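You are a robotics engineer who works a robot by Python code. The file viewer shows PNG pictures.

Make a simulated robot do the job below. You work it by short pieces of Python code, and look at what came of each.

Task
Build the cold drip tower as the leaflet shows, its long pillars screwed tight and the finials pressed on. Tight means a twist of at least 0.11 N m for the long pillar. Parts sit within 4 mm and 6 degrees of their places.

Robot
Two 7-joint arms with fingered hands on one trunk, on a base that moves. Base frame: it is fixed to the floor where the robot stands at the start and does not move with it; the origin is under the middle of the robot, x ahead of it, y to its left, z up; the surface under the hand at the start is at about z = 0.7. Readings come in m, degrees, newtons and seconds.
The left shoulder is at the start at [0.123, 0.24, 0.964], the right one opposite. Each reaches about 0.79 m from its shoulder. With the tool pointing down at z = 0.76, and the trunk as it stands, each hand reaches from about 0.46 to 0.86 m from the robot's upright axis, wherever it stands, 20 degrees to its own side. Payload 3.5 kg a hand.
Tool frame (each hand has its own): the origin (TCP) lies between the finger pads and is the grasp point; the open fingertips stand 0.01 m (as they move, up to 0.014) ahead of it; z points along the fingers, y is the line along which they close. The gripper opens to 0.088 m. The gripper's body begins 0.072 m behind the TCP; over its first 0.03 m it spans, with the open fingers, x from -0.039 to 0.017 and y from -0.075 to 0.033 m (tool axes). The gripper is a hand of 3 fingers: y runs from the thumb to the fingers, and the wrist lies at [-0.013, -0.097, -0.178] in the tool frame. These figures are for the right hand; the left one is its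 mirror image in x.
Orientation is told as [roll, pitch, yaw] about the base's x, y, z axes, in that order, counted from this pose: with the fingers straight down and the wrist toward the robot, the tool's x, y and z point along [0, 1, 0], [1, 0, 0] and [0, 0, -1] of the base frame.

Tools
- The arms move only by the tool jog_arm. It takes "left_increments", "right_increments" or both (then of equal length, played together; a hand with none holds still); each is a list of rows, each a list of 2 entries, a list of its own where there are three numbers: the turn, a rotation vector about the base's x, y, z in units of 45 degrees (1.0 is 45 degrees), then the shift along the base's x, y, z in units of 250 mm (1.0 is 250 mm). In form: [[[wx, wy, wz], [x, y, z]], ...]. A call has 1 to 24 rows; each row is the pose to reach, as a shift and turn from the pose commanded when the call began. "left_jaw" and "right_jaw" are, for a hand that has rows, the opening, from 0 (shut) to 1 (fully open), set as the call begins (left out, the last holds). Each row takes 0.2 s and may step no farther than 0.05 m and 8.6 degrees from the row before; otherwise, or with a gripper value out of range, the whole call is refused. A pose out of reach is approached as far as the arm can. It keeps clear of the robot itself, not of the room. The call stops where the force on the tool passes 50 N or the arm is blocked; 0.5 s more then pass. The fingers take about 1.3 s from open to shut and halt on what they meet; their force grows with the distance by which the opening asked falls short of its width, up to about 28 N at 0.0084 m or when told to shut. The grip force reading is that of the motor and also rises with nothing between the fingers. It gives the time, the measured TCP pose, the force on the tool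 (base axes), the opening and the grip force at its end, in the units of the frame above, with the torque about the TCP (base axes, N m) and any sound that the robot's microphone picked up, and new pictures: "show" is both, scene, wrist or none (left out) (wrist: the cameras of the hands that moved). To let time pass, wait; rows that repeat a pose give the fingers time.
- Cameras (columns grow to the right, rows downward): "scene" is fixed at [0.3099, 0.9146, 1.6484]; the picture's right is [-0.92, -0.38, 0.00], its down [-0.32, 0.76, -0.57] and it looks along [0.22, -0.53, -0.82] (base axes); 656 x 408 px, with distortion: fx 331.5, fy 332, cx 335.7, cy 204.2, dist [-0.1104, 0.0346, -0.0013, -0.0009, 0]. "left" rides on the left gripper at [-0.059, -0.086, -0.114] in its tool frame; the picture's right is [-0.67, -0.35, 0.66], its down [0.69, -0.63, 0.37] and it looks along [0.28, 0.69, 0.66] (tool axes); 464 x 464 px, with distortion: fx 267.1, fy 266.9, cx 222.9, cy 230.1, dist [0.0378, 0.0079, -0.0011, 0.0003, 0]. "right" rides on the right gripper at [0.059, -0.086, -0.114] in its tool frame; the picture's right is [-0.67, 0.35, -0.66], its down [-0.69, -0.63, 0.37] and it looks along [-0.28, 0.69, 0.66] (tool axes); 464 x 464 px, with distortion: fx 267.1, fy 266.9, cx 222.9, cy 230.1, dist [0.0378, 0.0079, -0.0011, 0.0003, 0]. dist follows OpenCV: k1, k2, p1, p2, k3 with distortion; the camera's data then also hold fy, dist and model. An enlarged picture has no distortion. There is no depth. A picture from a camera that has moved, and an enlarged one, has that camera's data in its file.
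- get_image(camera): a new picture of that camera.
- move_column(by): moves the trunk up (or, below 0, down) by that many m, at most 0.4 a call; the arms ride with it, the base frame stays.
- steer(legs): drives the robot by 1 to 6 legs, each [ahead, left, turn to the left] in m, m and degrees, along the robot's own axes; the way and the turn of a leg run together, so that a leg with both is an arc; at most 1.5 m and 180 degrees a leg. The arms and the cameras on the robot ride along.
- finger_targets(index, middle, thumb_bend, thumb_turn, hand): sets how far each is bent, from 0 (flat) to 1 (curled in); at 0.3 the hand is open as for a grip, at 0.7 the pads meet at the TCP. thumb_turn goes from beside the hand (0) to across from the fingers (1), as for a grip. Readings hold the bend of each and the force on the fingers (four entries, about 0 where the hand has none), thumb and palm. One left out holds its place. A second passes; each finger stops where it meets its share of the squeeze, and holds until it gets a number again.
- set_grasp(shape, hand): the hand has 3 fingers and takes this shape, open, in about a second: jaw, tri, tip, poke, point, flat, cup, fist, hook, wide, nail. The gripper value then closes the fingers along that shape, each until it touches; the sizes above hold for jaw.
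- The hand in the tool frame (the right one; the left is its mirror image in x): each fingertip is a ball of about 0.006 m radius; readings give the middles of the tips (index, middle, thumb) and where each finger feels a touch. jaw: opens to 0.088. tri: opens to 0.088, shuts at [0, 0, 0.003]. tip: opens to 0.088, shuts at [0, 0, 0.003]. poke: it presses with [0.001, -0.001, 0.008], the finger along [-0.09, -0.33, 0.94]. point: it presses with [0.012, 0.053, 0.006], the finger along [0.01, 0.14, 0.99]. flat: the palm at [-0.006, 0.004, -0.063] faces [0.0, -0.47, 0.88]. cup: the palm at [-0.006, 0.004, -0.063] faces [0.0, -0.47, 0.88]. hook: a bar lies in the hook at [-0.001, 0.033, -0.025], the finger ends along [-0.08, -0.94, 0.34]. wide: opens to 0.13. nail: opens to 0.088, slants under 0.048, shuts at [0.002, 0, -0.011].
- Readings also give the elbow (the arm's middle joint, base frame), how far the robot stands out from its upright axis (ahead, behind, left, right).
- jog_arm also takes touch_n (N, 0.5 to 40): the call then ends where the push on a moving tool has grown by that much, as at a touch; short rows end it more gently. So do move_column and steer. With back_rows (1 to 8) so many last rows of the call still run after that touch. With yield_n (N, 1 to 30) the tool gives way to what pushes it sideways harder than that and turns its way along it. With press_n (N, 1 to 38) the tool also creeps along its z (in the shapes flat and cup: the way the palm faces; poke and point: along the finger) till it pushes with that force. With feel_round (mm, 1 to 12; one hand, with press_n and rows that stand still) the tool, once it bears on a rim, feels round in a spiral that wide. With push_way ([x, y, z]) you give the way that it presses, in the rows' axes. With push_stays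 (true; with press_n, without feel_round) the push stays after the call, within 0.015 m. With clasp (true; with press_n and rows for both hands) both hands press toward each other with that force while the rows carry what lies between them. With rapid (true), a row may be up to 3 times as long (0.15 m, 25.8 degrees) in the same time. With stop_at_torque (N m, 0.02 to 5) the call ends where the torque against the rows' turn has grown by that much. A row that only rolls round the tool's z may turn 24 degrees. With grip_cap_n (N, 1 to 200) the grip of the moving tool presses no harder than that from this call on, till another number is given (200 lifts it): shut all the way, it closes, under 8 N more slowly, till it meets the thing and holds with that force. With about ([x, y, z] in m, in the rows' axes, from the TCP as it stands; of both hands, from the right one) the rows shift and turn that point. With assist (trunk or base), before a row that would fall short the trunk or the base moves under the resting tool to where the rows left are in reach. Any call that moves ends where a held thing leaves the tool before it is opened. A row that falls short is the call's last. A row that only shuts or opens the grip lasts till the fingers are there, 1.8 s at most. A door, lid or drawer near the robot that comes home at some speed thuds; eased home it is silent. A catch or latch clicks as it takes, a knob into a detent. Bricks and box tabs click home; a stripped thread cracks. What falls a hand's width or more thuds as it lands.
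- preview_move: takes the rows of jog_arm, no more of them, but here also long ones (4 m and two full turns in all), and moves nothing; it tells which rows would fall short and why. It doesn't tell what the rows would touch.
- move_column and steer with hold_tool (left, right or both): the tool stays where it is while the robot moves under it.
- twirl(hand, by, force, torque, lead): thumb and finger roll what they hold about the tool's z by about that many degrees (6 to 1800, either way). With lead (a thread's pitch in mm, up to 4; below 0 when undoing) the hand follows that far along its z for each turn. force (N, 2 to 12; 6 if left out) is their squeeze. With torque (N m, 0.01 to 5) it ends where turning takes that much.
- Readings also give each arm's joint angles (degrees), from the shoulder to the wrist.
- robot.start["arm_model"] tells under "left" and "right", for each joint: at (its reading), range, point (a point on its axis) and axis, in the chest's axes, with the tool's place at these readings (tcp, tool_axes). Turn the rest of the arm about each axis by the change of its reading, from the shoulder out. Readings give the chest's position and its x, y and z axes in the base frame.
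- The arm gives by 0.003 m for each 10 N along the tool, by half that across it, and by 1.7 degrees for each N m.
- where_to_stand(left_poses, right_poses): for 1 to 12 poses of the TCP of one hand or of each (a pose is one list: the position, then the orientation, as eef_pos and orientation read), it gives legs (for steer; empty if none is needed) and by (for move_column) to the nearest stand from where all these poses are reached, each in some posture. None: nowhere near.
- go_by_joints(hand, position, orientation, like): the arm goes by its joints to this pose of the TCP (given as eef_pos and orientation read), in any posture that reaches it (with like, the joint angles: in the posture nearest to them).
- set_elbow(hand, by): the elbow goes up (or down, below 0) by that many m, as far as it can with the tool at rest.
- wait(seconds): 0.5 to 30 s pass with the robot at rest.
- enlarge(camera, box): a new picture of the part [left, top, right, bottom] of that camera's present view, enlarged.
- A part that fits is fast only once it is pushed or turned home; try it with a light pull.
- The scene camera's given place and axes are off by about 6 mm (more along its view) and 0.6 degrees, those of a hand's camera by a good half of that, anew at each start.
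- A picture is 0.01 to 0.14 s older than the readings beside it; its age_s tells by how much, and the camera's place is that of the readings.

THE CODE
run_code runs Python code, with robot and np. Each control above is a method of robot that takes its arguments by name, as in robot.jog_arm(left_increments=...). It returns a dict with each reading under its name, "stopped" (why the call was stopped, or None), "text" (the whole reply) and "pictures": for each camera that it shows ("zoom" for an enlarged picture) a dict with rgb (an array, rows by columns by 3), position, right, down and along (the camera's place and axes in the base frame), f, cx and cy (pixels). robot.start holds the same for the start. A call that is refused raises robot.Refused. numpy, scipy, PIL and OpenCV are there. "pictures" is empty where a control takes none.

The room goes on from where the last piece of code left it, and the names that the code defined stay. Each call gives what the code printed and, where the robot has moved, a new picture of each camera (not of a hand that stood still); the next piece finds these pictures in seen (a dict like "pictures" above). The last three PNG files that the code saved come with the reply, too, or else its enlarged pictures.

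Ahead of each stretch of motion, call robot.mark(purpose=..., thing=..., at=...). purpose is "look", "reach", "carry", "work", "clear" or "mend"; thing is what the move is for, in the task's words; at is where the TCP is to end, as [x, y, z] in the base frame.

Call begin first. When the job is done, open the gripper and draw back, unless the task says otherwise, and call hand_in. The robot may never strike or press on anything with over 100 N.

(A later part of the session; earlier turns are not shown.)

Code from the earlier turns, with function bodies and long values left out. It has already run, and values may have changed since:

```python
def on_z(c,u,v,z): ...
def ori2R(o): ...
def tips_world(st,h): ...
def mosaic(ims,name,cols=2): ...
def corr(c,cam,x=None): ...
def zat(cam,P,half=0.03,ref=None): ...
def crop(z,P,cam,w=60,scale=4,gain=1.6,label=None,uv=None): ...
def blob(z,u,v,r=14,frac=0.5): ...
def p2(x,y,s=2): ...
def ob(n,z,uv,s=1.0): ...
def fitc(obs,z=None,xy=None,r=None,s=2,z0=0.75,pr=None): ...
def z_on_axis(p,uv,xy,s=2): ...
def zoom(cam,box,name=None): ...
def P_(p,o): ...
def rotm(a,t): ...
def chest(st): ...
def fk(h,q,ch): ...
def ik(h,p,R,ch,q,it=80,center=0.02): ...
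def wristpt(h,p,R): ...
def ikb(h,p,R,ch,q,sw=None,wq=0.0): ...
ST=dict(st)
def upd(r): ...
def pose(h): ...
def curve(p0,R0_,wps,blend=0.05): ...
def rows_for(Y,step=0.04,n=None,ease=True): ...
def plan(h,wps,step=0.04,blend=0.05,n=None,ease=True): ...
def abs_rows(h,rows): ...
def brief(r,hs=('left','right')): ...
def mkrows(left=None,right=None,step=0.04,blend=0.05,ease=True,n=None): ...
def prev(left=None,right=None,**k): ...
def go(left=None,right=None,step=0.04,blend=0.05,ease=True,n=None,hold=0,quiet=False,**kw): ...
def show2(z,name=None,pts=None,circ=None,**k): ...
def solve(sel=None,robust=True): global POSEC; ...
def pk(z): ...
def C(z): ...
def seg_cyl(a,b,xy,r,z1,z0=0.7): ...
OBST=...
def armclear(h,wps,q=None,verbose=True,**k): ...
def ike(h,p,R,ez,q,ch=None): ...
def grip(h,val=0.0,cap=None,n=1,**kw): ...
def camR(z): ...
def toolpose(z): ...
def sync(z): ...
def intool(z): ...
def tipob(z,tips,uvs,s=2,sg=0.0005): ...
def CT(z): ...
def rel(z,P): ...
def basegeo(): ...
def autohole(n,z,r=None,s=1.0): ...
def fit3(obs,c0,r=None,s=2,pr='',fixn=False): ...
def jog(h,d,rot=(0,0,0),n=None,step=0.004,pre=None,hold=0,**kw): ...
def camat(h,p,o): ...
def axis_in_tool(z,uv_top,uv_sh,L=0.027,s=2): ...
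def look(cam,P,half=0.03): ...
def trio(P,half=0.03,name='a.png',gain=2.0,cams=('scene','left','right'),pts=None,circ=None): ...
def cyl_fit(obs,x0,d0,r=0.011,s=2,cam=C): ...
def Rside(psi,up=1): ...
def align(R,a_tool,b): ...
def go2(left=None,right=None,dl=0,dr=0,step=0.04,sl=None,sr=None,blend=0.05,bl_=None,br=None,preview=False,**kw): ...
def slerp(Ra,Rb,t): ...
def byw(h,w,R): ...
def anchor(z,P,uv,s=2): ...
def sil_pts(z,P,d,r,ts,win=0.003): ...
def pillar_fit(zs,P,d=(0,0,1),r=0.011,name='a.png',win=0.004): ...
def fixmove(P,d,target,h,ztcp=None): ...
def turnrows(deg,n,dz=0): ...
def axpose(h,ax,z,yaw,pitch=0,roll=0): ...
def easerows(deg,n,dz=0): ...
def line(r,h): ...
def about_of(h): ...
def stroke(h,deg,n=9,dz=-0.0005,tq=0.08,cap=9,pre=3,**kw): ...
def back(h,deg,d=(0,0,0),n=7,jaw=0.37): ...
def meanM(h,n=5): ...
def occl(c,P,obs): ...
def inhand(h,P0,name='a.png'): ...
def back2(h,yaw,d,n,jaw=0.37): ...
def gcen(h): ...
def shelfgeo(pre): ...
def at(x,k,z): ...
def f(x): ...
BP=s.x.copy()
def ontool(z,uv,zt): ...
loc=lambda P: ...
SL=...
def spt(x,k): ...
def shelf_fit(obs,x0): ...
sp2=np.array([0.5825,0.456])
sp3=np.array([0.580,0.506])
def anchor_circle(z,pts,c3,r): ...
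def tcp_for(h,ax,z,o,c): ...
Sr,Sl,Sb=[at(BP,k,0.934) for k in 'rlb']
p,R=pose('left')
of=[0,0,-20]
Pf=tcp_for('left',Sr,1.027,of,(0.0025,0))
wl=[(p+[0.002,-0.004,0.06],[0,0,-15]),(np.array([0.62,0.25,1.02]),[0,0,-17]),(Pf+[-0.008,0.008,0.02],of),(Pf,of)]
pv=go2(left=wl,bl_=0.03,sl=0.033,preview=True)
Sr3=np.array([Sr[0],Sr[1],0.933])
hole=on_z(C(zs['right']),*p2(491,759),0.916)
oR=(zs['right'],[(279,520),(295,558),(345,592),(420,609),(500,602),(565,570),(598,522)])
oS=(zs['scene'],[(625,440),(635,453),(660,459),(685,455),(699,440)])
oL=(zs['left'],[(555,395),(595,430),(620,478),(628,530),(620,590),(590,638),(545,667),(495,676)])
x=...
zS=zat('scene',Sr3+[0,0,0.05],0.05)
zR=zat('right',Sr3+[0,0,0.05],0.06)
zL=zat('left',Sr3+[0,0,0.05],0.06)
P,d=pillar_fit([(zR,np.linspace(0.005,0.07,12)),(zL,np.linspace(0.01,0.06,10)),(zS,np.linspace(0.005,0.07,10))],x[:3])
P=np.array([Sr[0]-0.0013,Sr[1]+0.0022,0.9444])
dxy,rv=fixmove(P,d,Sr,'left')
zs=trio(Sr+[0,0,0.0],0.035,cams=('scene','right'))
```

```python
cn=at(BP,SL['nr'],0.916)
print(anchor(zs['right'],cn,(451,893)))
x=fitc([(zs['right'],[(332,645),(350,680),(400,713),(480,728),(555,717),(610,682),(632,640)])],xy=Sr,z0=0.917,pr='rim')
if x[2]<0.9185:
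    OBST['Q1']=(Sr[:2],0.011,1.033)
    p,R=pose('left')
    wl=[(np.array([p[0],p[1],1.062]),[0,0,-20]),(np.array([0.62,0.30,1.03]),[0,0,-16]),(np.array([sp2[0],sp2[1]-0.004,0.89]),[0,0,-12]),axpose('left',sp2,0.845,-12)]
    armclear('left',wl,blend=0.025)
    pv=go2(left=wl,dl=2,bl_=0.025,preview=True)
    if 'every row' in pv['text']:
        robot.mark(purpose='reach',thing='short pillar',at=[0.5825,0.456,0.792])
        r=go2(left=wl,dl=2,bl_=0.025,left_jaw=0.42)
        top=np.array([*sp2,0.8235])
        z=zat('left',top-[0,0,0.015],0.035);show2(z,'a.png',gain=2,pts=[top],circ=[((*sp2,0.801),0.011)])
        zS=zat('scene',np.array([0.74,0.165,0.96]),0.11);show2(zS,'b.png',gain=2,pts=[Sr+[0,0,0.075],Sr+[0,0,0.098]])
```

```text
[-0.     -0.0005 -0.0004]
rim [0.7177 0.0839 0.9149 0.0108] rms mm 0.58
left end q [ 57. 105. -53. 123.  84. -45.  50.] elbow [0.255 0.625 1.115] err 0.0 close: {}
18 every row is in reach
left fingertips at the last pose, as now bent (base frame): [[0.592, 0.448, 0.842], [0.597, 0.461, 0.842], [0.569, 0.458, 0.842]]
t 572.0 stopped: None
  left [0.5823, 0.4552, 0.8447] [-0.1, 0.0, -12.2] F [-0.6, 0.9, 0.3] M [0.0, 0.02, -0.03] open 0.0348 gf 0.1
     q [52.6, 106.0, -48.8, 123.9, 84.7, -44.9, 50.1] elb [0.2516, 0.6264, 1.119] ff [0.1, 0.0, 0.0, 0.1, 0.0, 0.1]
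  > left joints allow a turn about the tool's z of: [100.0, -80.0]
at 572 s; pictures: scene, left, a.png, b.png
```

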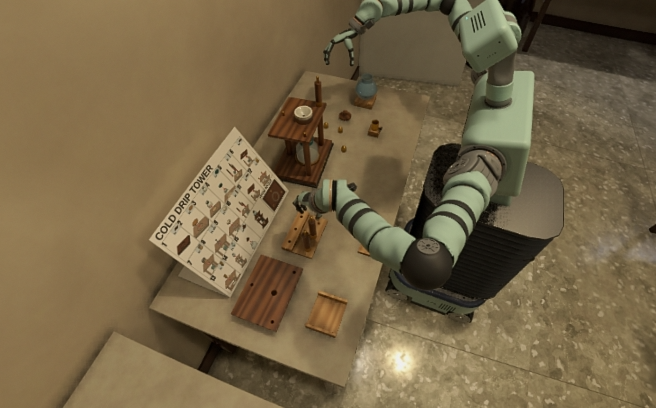

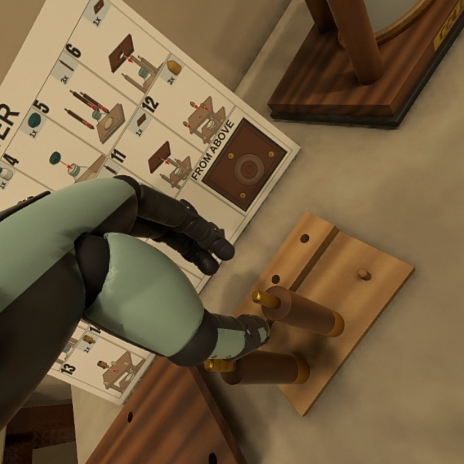

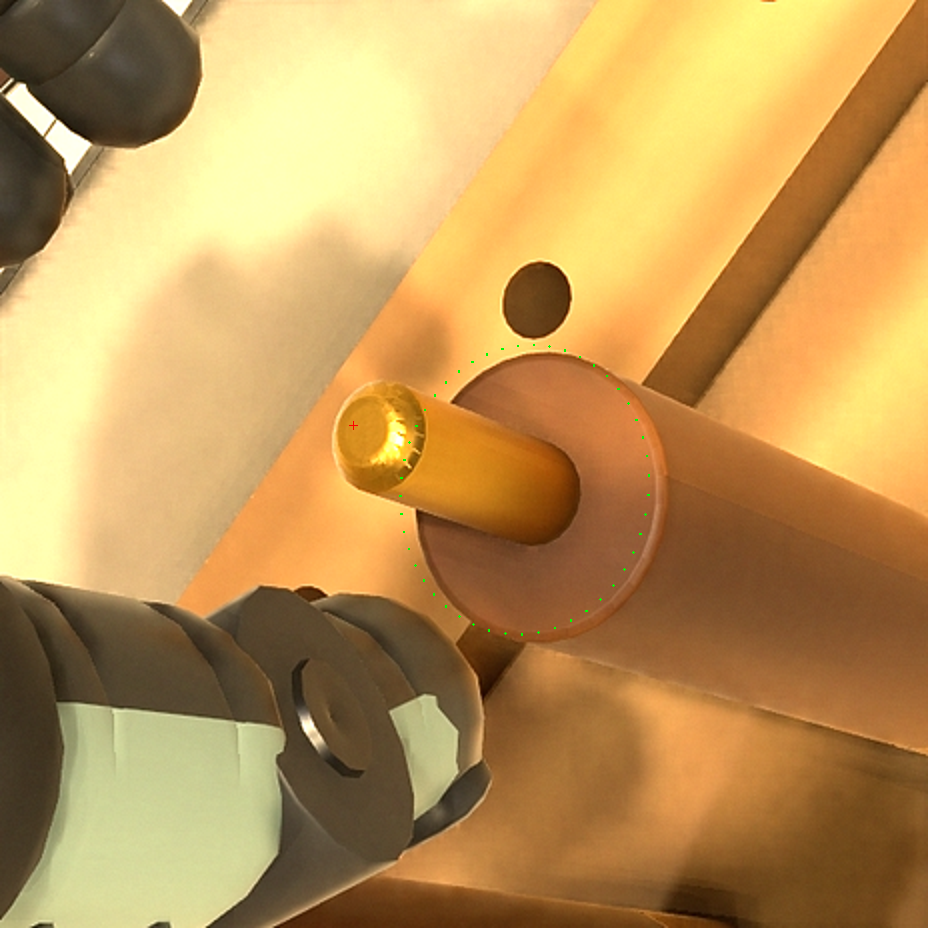

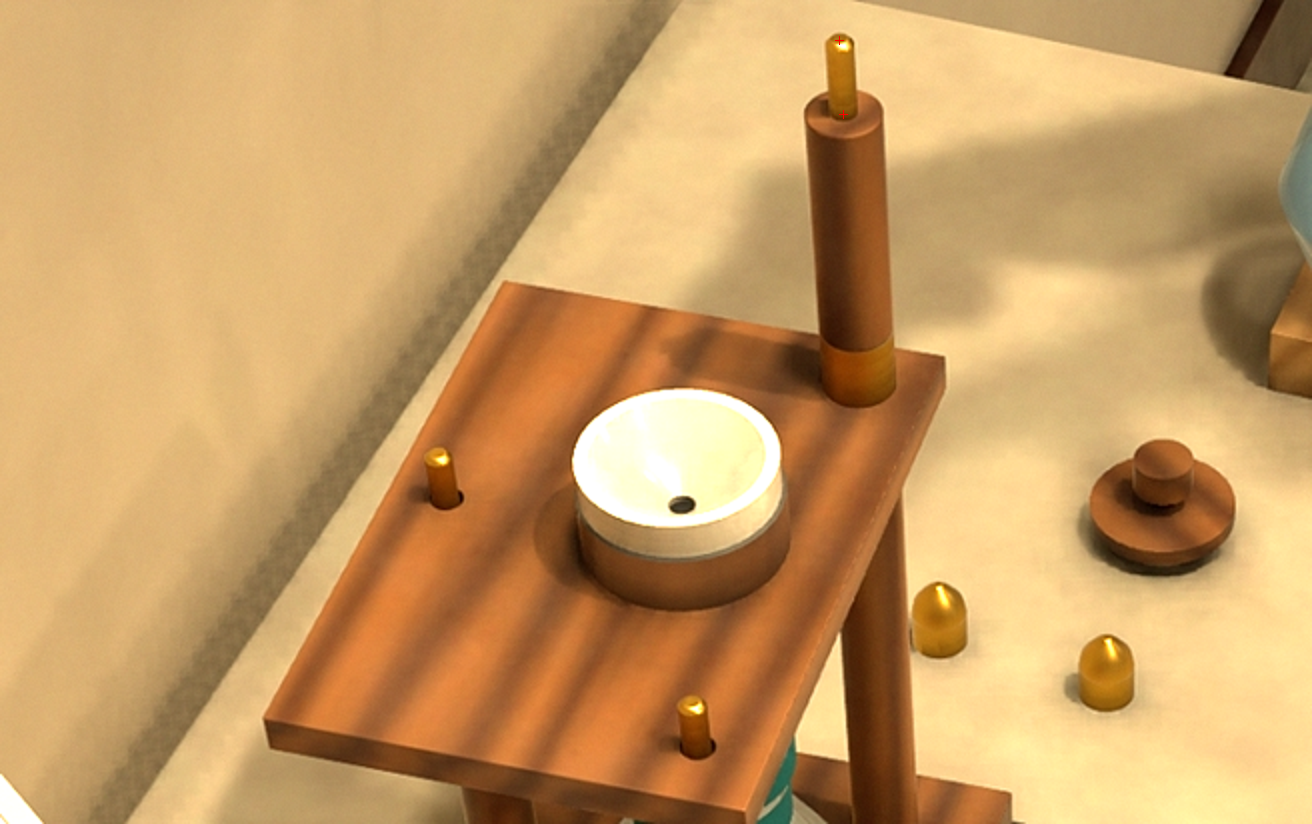

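```python
def pick_short(z,pts,cx=0.0008):
    x=fitc([(z,pts)],r=0.011,z0=0.80,pr='sh');t=rel(z,x[:3])
    x2=fitc([(z,pts)],z=0.80,pr='sh');t2=rel(z,x2[:3]);print(t,t2)
    t=(t+t2)/2
    p,R=pose('left');d=R@np.array([t[0]-cx,t[1],t[2]+0.008]);print(d)
    r=jog('left',d,n=6,pre=0.5)
    r=grip('left',0.0,12,n=3);print(r['left_mean force']);return gcen('left')
c=pick_short(z,[(450,403),(492,366),(550,352),(610,370),(650,415),(667,485),(655,555),(615,613),(550,642),(490,632),(440,590),(416,520)])
OBST.pop('sp2',None)
p,R=pose('left');of=[0,0,-8];Pf=tcp_for('left',Sb,1.026,of,(0.002,0))
wl=[(p+[0,0,0.075],[0,0,-12]),(np.array([0.66,0.33,1.04]),[0,0,-10]),(Pf+[-0.012,0.012,0.022],of),(Pf,of)]
armclear('left',wl,blend=0.025)
pv=go2(left=wl,bl_=0.025,sl=0.033,preview=True)
if 'every row' in pv['text'] and ST['left_opening']>0.011:
    robot.mark(purpose='carry',thing='short pillar',at=[0.809,0.174,1.0])
    rows=plan('left',wl,0.033,0.025);print(np.round([q[1][2]*250 for q in rows[:5]]))
    r=go2(left=wl,bl_=0.025,sl=0.033);gcen('left')
    zs=trio(Sb+[0,0,0.015],0.035,pts=[Sb],circ=[(Sb-[0,0,0.018],0.005)])
```

```text
sh [0.5808 0.4554 0.8013 0.011 ] rms mm 0.05
sh [0.5816 0.4557 0.8    0.0111] rms mm 0.05
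[-0.0008 -0.0006  0.0428] [-0.0003  0.0001  0.0441]
[-0.0005 -0.0014 -0.0515]
t 573.5 stopped: None
  left [0.5827, 0.4543, 0.7931] [-0.2, 0.0, -12.2] F [-0.2, 0.2, 0.0] M [-0.01, 0.01, -0.01] open 0.0348 gf 0.0
     q [47.6, 100.3, -50.9, 122.3, 71.8, -41.9, 55.5] elb [0.2626, 0.6304, 1.0861] ff [0.1, 0.0, 0.1, 0.0, 0.0, 0.1]
  > left joints allow a turn about the tool's z of: [10.0, -80.0]
t 575.2 stopped: None
  left [0.5827, 0.4543, 0.7934] [-0.1, 0.0, -12.2] F [0.1, 0.2, 0.3] M [0.0, -0.02, -0.03] open 0.0119 gf 8.4
     q [47.6, 100.4, -50.9, 122.3, 71.8, -41.9, 55.6] elb [0.2628, 0.6301, 1.0859] ff [6.6, 2.9, 0.0, 0.0, 9.4, 0.1]
  > left joints allow a turn about the tool's z of: [10.0, -80.0]
   tips [[-0.0047, 0.0119, 0.0043], [0.0087, 0.0127, 0.0028], [0.0013, -0.0155, 0.0033]]
[-0.19, 0.09, 0.1]
grip centre mm [ 2.8 -0.8] thumb x 1.3 r 14.8
left end q [110.  35. -58.  54.  94. -94.  62.] elbow [0.499 0.365 1.111] err 0.0 close: {}
18 every row is in reach
left fingertips at the last pose, as now bent (base frame): [[0.82, 0.165, 1.022], [0.822, 0.179, 1.023], [0.794, 0.175, 1.023]]
[ 17.  49.  79. 104. 128.]
t 580.2 stopped: None
  left [0.8077, 0.1714, 1.0259] [0.1, 0.0, -8.2] F [1.4, 0.2, -0.3] M [0.0, -0.03, 0.0] open 0.0109 gf 12.0
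     q [109.3, 35.3, -55.0, 56.8, 93.0, -96.6, 64.4] elb [0.4996, 0.3678, 1.1096] ff [8.5, 5.1, 0.1, 0.0, 11.6, 0.1]
  > left joints allow a turn about the tool's z of: [50.0, -50.0]
grip centre mm [3. 0.] thumb x 0.2 r 14.3
at 580 s; pictures: scene, left, a.png, b.png, c.png
```

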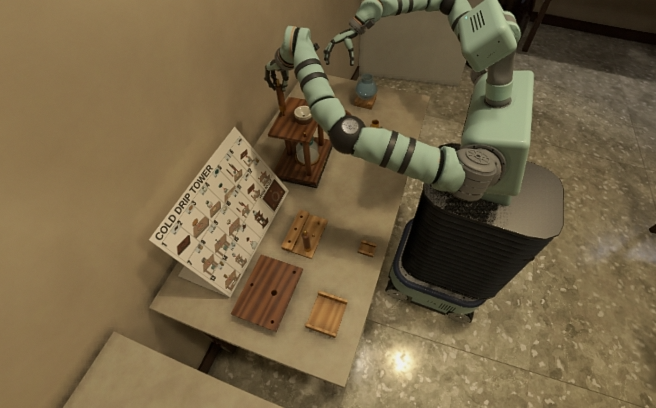

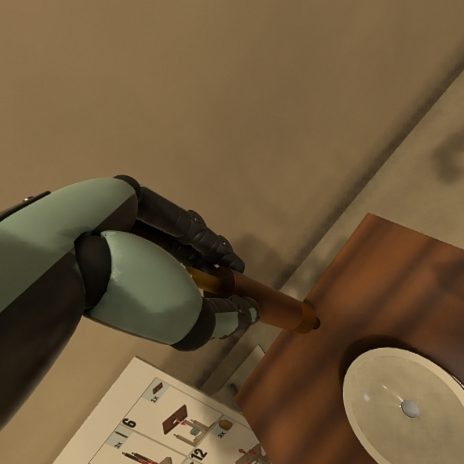

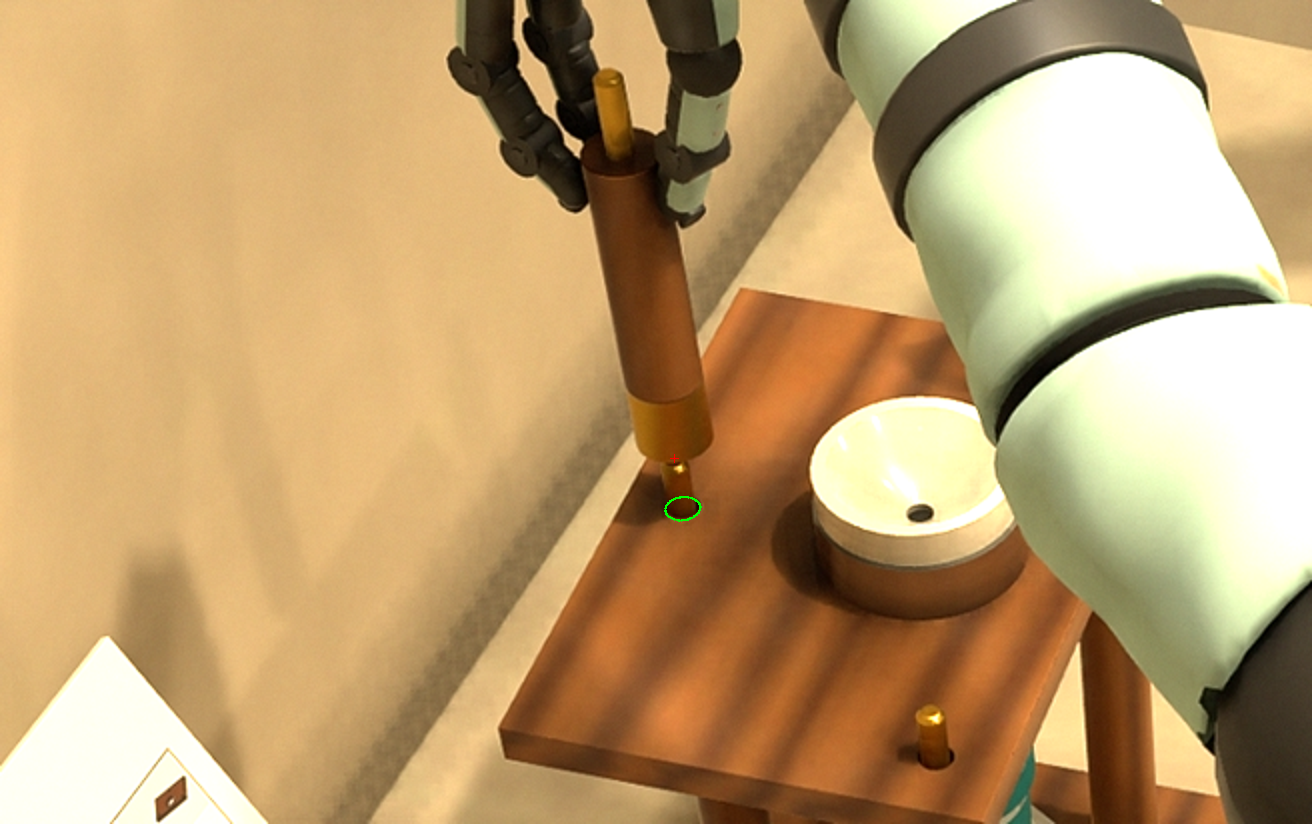

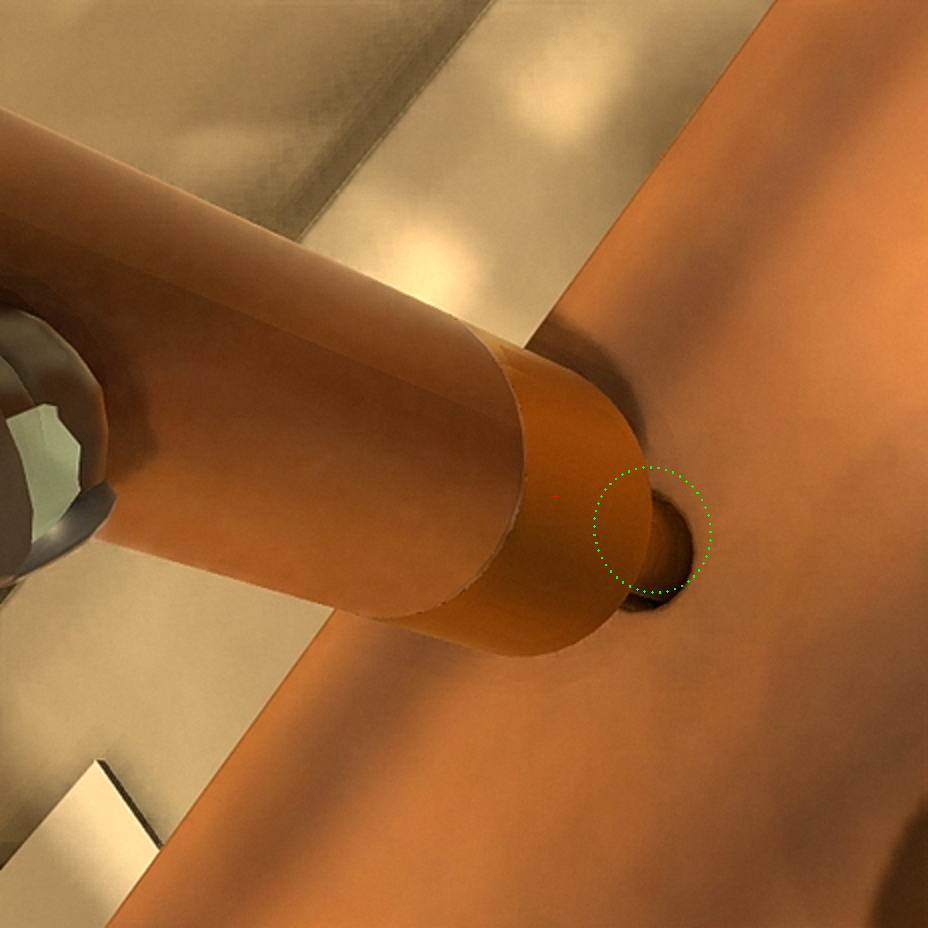

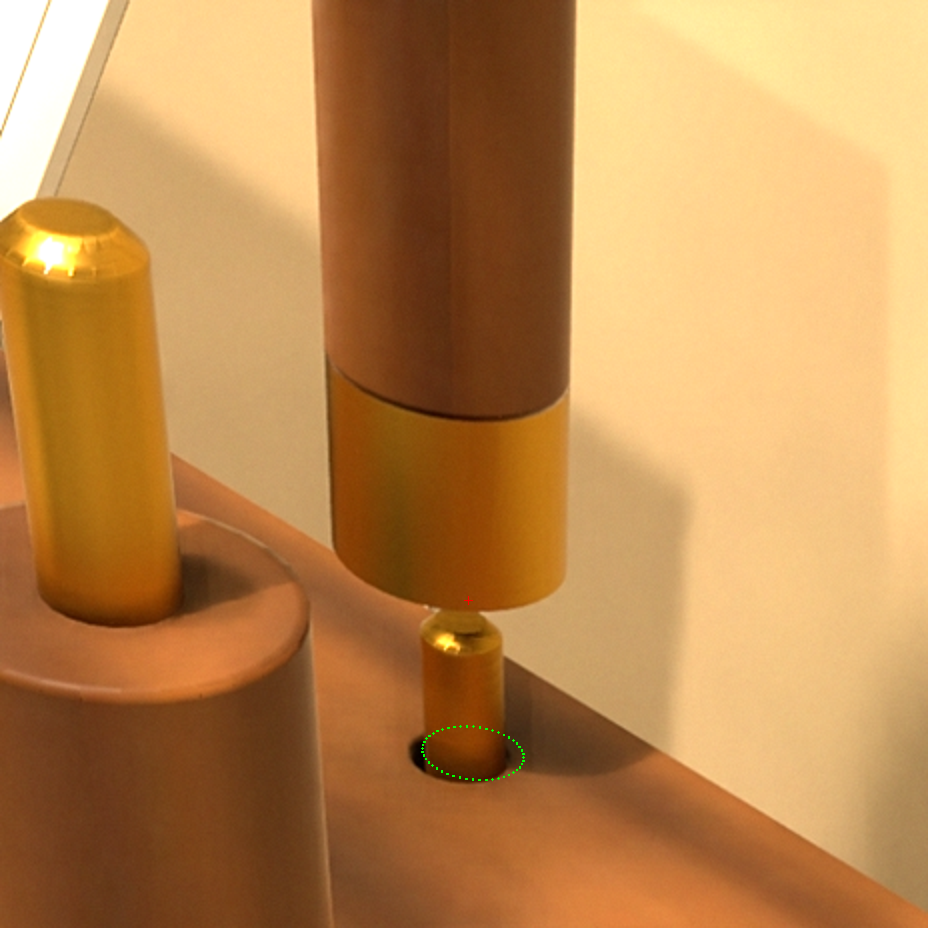

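```python
Sb3=np.array([Sb[0],Sb[1],0.9325])
print(anchor(zs['right'],Sb3,(461,621)),anchor(zs['scene'],Sb3,(675,465)))
hole=on_z(C(zs['right']),*p2(460,755),0.916);print('hole rel stud',(hole-Sb3)*1000)
print(anchor(zs['left'],np.array([Sb[0],Sb[1],0.916]),(635,551)))
oR=(zs['right'],[(333,548),(350,572),(395,596),(450,608),(500,610),(545,598),(565,578)])
oS=(zs['scene'],[(637,445),(648,457),(672,461),(698,454),(713,438)])
oL=(zs['left'],[(575,372),(615,405),(642,455),(651,510),(642,570),(610,620),(568,648),(520,657)])
for ob_ in([oR,oS],[oR,oL],[oR,oS,oL]):
    x=fitc(ob_,r=0.011,z0=0.94,pr='rim');print(((x[:3]-Sb3)*1000).round(1))
zS=zat('scene',Sb3+[0,0,0.05],0.05);zR=zat('right',Sb3+[0,0,0.05],0.06);zL=zat('left',Sb3+[0,0,0.05],0.06)
P,d=pillar_fit([(zR,np.linspace(0.005,0.07,12)),(zL,np.linspace(0.01,0.06,10)),(zS,np.linspace(0.005,0.07,10))],x[:3]);print((P-Sb3)*1000)
```

```text
[ 0.0008 -0.0001  0.0007] [ 0.0002 -0.0003  0.0005]
hole rel stud [  0.0724   1.0907 -16.5   ]
[ 0.0004 -0.0022 -0.0004]
rim [0.808  0.1733 0.9414 0.011 ] rms mm 0.35
[-1.1 -1.2  8.9]
rim [0.808  0.1734 0.9412 0.011 ] rms mm 0.23
[-1.1 -1.1  8.7]
rim [0.8081 0.1733 0.9414 0.011 ] rms mm 0.29
[-1.  -1.2  8.9]
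axis [0.8079 0.1738 0.9414] tilt deg [ 1.25 -0.52] r 0.0109 med 0.12 mm n 64
[-1.2561 -0.5919  8.8619]
at 580 s; pictures: a.png
```

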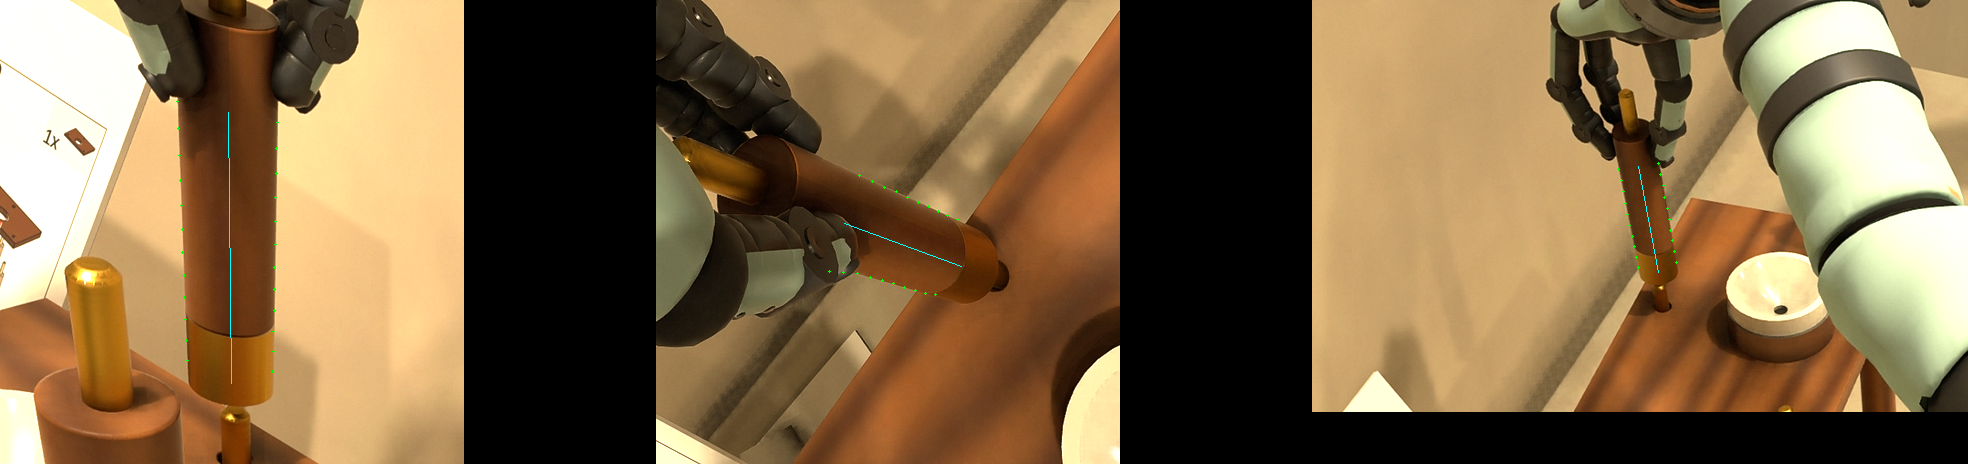

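```python
P=np.array([Sb[0]-0.0011,Sb[1]-0.0009,0.9414]);dxy,rv=fixmove(P,d,Sb,'left');print(dxy,rv)
r=jog('left',[dxy[0],dxy[1],-0.0275],rv,step=0.003,pre=0.2,touch_n=3)
zs=trio(Sb+[0,0,0.0],0.035,cams=('scene','right'),circ=[((Sb[0],Sb[1],0.916),0.011)])
```

```text
[-0.0007  0.0017] [-0.5233 -1.2452  0.    ]
t 582.8 stopped: stopped in row 10 (left hand): the force on the tool changed by as much as was asked; the commanded pose now lies on the row's line, as far along as the tool got
  left [0.8064, 0.1745, 1.0022] [-0.4, -1.1, -7.9] F [0.1, -0.6, 0.2] M [-0.04, -0.01, 0.0] open 0.0116 gf 11.5
     q [105.7, 37.3, -55.3, 62.4, 90.1, -93.8, 66.3] elb [0.5001, 0.3829, 1.0881] ff [8.3, 4.5, 0.1, 0.1, 12.4, 0.0]
  > left joints allow a turn about the tool's z of: [60.0, -60.0]
  > stopped in row 10 (left hand): the force on the tool changed by as much as was asked; the commanded pose now lies on the row's line, as far along as the tool got
at 583 s; pictures: scene, left, a.png, b.png
```

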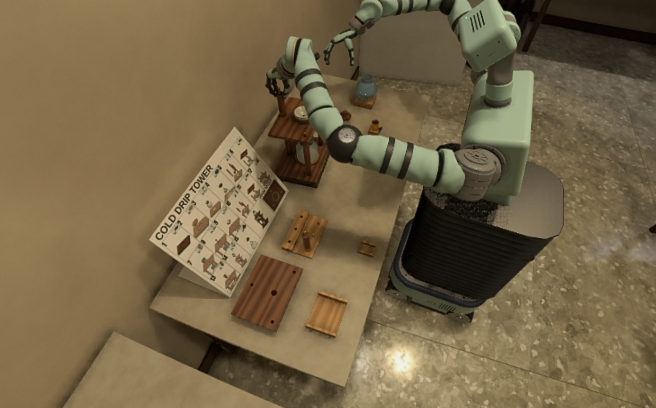

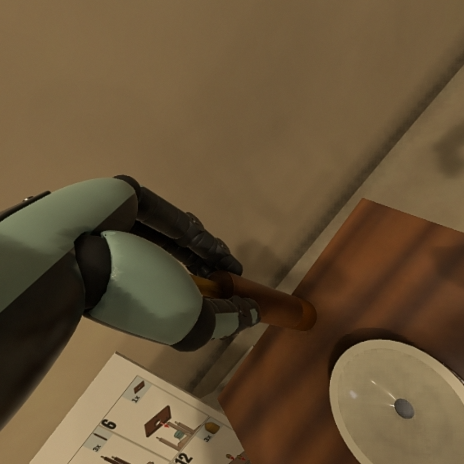

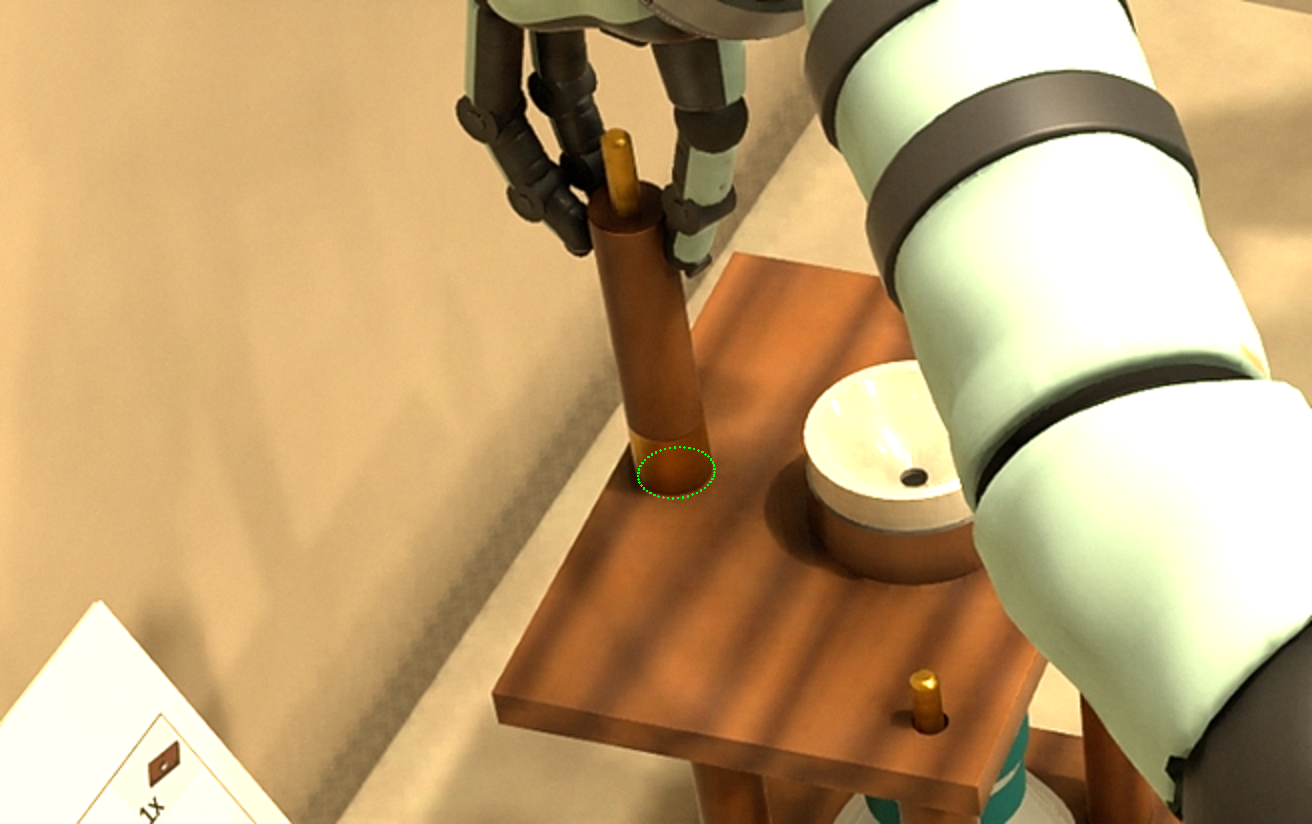

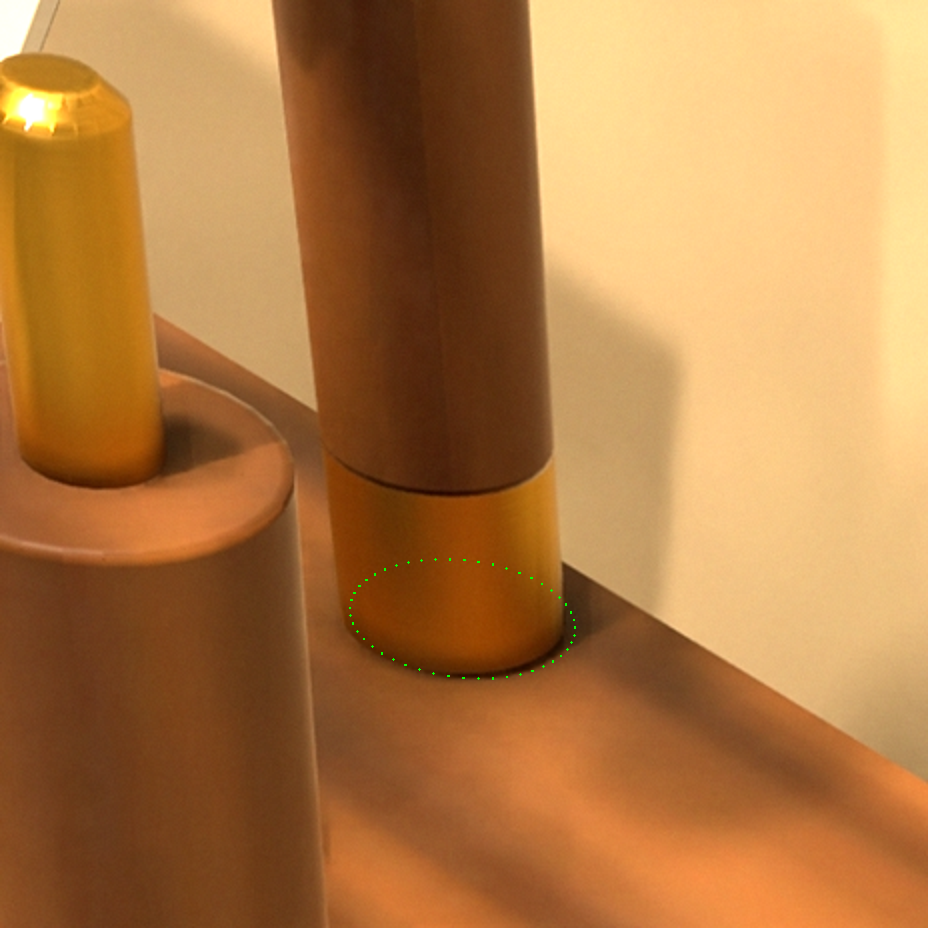

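```python
OBST['Q2']=(Sb[:2],0.011,1.033)
p,R=pose('left')
wl=[(np.array([p[0],p[1]+0.002,1.062]),[0,-1,-8]),(np.array([0.66,0.36,1.03]),[0,0,-9]),(np.array([sp3[0],sp3[1]-0.004,0.89]),[0,0,-8]),axpose('left',sp3,0.845,-8)]
armclear('left',wl,blend=0.025)
pv=go2(left=wl,dl=2,bl_=0.025,preview=True)
if 'every row' in pv['text']:
    robot.mark(purpose='reach',thing='short pillar',at=[0.580,0.506,0.792])
    r=go2(left=wl,dl=3,bl_=0.025,left_jaw=0.45)
    top=np.array([*sp3,0.8235])
    z=zat('left',top-[0,0,0.015],0.035);show2(z,'a.png',gain=2,pts=[top],circ=[((*sp3,0.801),0.011)])
    zS=zat('scene',np.array([0.74,0.165,0.96]),0.11);show2(zS,'b.png',gain=2,pts=[s_+[0,0,dz] for s_ in(Sr,Sb) for dz in(0.075,0.098)])
```

```text
left end q [ 55. 110. -56. 119.  89. -38.  42.] elbow [0.236 0.623 1.132] err 0.0 close: {}
18 every row is in reach
left fingertips at the last pose, as now bent (base frame): [[0.59, 0.498, 0.84], [0.595, 0.51, 0.841], [0.566, 0.505, 0.841]]
t 588.9 stopped: None
  left [0.5801, 0.5045, 0.844] [-0.4, -0.3, -8.0] F [0.5, 0.1, -0.1] M [-0.06, -0.01, 0.03] open 0.0398 gf 0.0
     q [46.0, 111.1, -47.1, 119.4, 88.6, -37.1, 43.1] elb [0.2335, 0.6238, 1.1355] ff [0.0, 0.0, 0.0, 0.0, 0.1, 0.1]
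  > left joints allow a turn about the tool's z of: [0.0, -80.0]
at 589 s; pictures: scene, left, a.png, b.png
```

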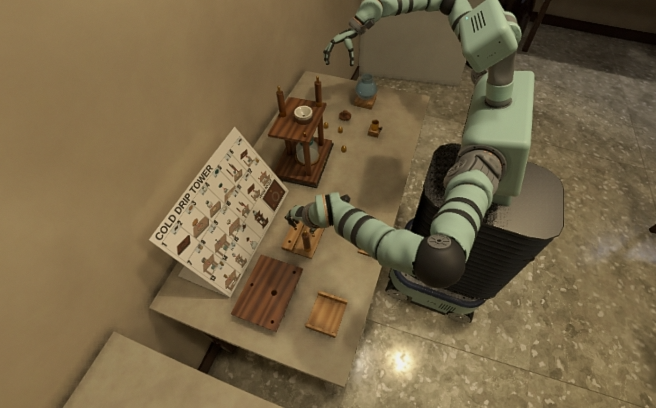

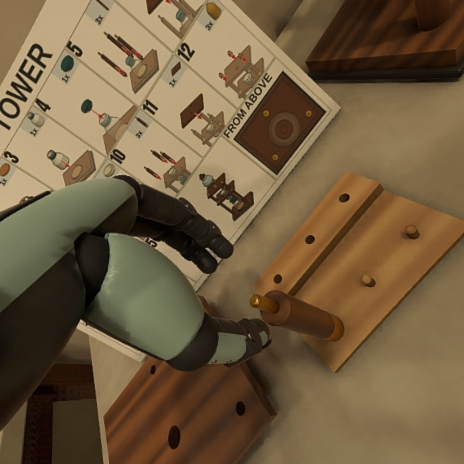

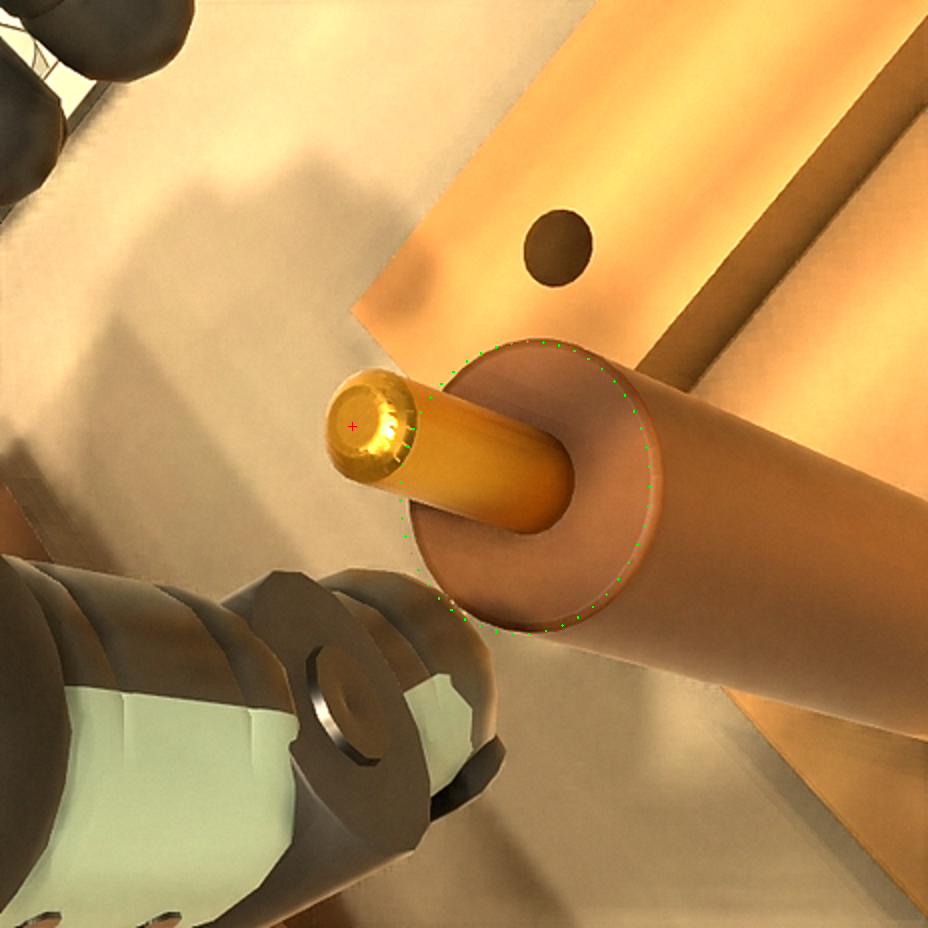

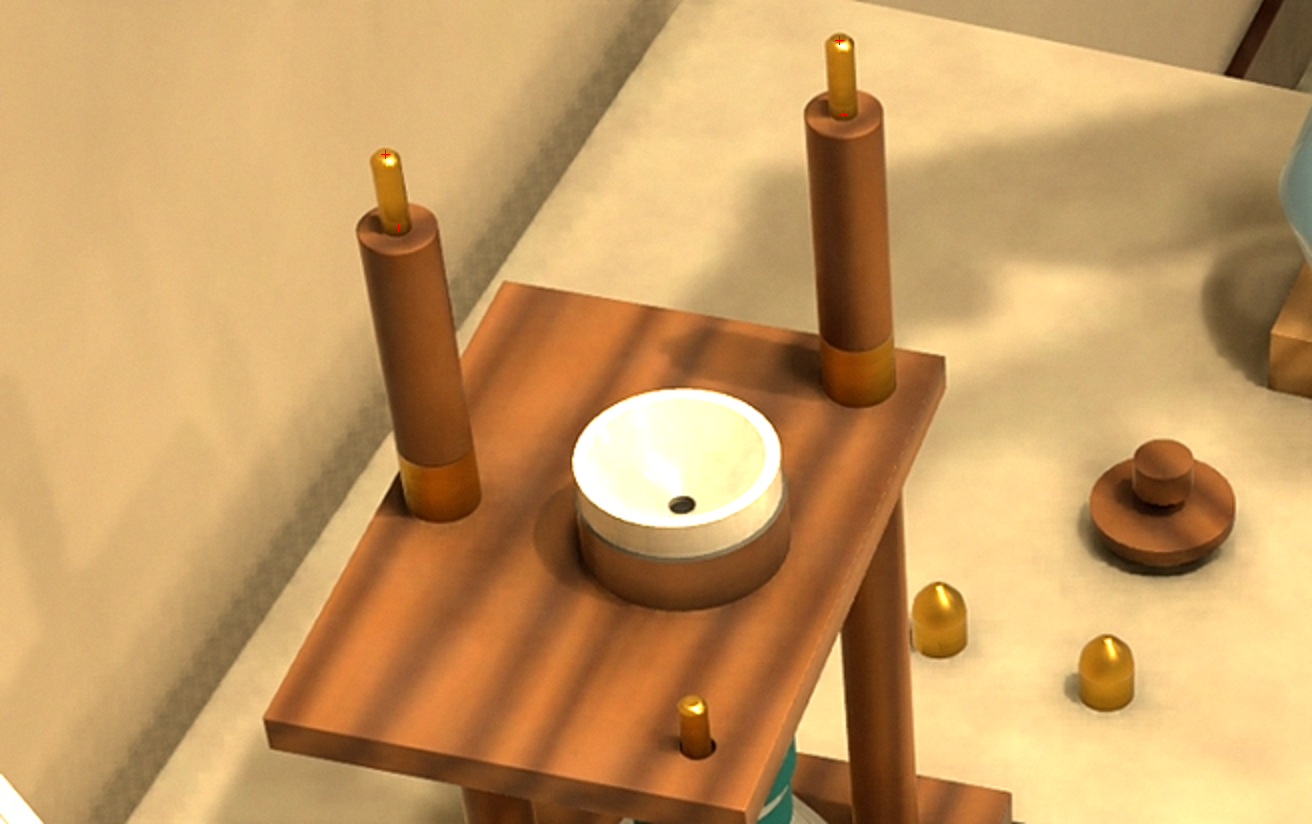

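```python
c=pick_short(z,[(443,388),(485,352),(545,338),(605,356),(646,402),(663,472),(651,543),(610,602),(545,632),(485,622),(435,580),(410,508)],cx=0.0005)
OBST.pop('sp3',None)
p,R=pose('left');of=[0,0,20];Pf=tcp_for('left',Sl,1.026,of,(0.0025,0))
wl=[(p+[0,0,0.075],[0,0,-8]),(np.array([0.635,0.37,1.03]),[0,0,5]),(Pf+[-0.006,0.012,0.02],of),(Pf,of)]
armclear('left',wl,blend=0.025)
pv=go2(left=wl,bl_=0.025,sl=0.03,preview=True)
if 'every row' in pv['text'] and ST['left_opening']>0.010:
    robot.mark(purpose='carry',thing='short pillar',at=[0.698,0.239,1.0])
    r=go2(left=wl,bl_=0.025,sl=0.03);gcen('left')
    zs=trio(Sl+[0,0,0.015],0.035,pts=[Sl],circ=[(Sl-[0,0,0.018],0.005)],cams=('scene','left'))
```

```text
sh [0.5785 0.5046 0.8028 0.011 ] rms mm 0.05
sh [0.5801 0.5054 0.8    0.0112] rms mm 0.06
[ 0.0009 -0.003   0.0416] [ 0.002  -0.0016  0.0443]
[-0.0019  0.0009 -0.051 ]
t 590.4 stopped: None
  left [0.5795, 0.5041, 0.7928] [-0.4, -0.2, -8.0] F [-0.1, 0.1, -0.4] M [-0.01, -0.02, 0.0] open 0.0398 gf 0.1
     q [41.8, 105.7, -49.3, 118.0, 75.1, -33.7, 49.6] elb [0.2453, 0.6303, 1.1059] ff [0.0, 0.0, 0.0, 0.0, 0.0, 0.0]
  > left joints allow a turn about the tool's z of: [0.0, -80.0]
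t 592.4 stopped: None
  left [0.5794, 0.5042, 0.793] [-0.4, -0.3, -8.0] F [-0.2, -0.6, -0.3] M [-0.04, -0.03, -0.04] open 0.0151 gf 11.6
     q [41.7, 105.7, -49.2, 118.0, 75.0, -33.7, 49.7] elb [0.2453, 0.6303, 1.1059] ff [6.8, 4.0, 0.0, 0.1, 10.6, 0.0]
  > left joints allow a turn about the tool's z of: [0.0, -80.0]
   tips [[-0.0043, 0.0127, 0.0035], [0.0093, 0.0123, 0.0034], [-0.0001, -0.015, 0.0021]]
[0.28, -0.19, 0.18]
grip centre mm [ 2.1 -0.5] thumb x -0.1 r 14.7
left end q [ 110.   54.  -64.   94.  109. -123.  122.] elbow [0.47  0.459 1.13 ] err 0.0 close: {}
17 every row is in reach
left fingertips at the last pose, as now bent (base frame): [[0.712, 0.236, 1.023], [0.706, 0.25, 1.023], [0.684, 0.231, 1.024]]
t 596.8 stopped: None
  left [0.6989, 0.2359, 1.0271] [0.1, 0.0, 20.1] F [-0.2, 0.5, -0.3] M [-0.02, -0.05, 0.0] open 0.0151 gf 12.3
     q [110.3, 54.9, -63.4, 95.5, 110.3, -124.0, 123.2] elb [0.4666, 0.4593, 1.1318] ff [6.9, 5.5, 0.0, 0.0, 10.9, 0.0]
  > left joints allow a turn about the tool's z of: [130.0, -70.0]
grip centre mm [ 2.7 -0.7] thumb x -0.1 r 14.6
at 597 s; pictures: scene, left, a.png, b.png
```

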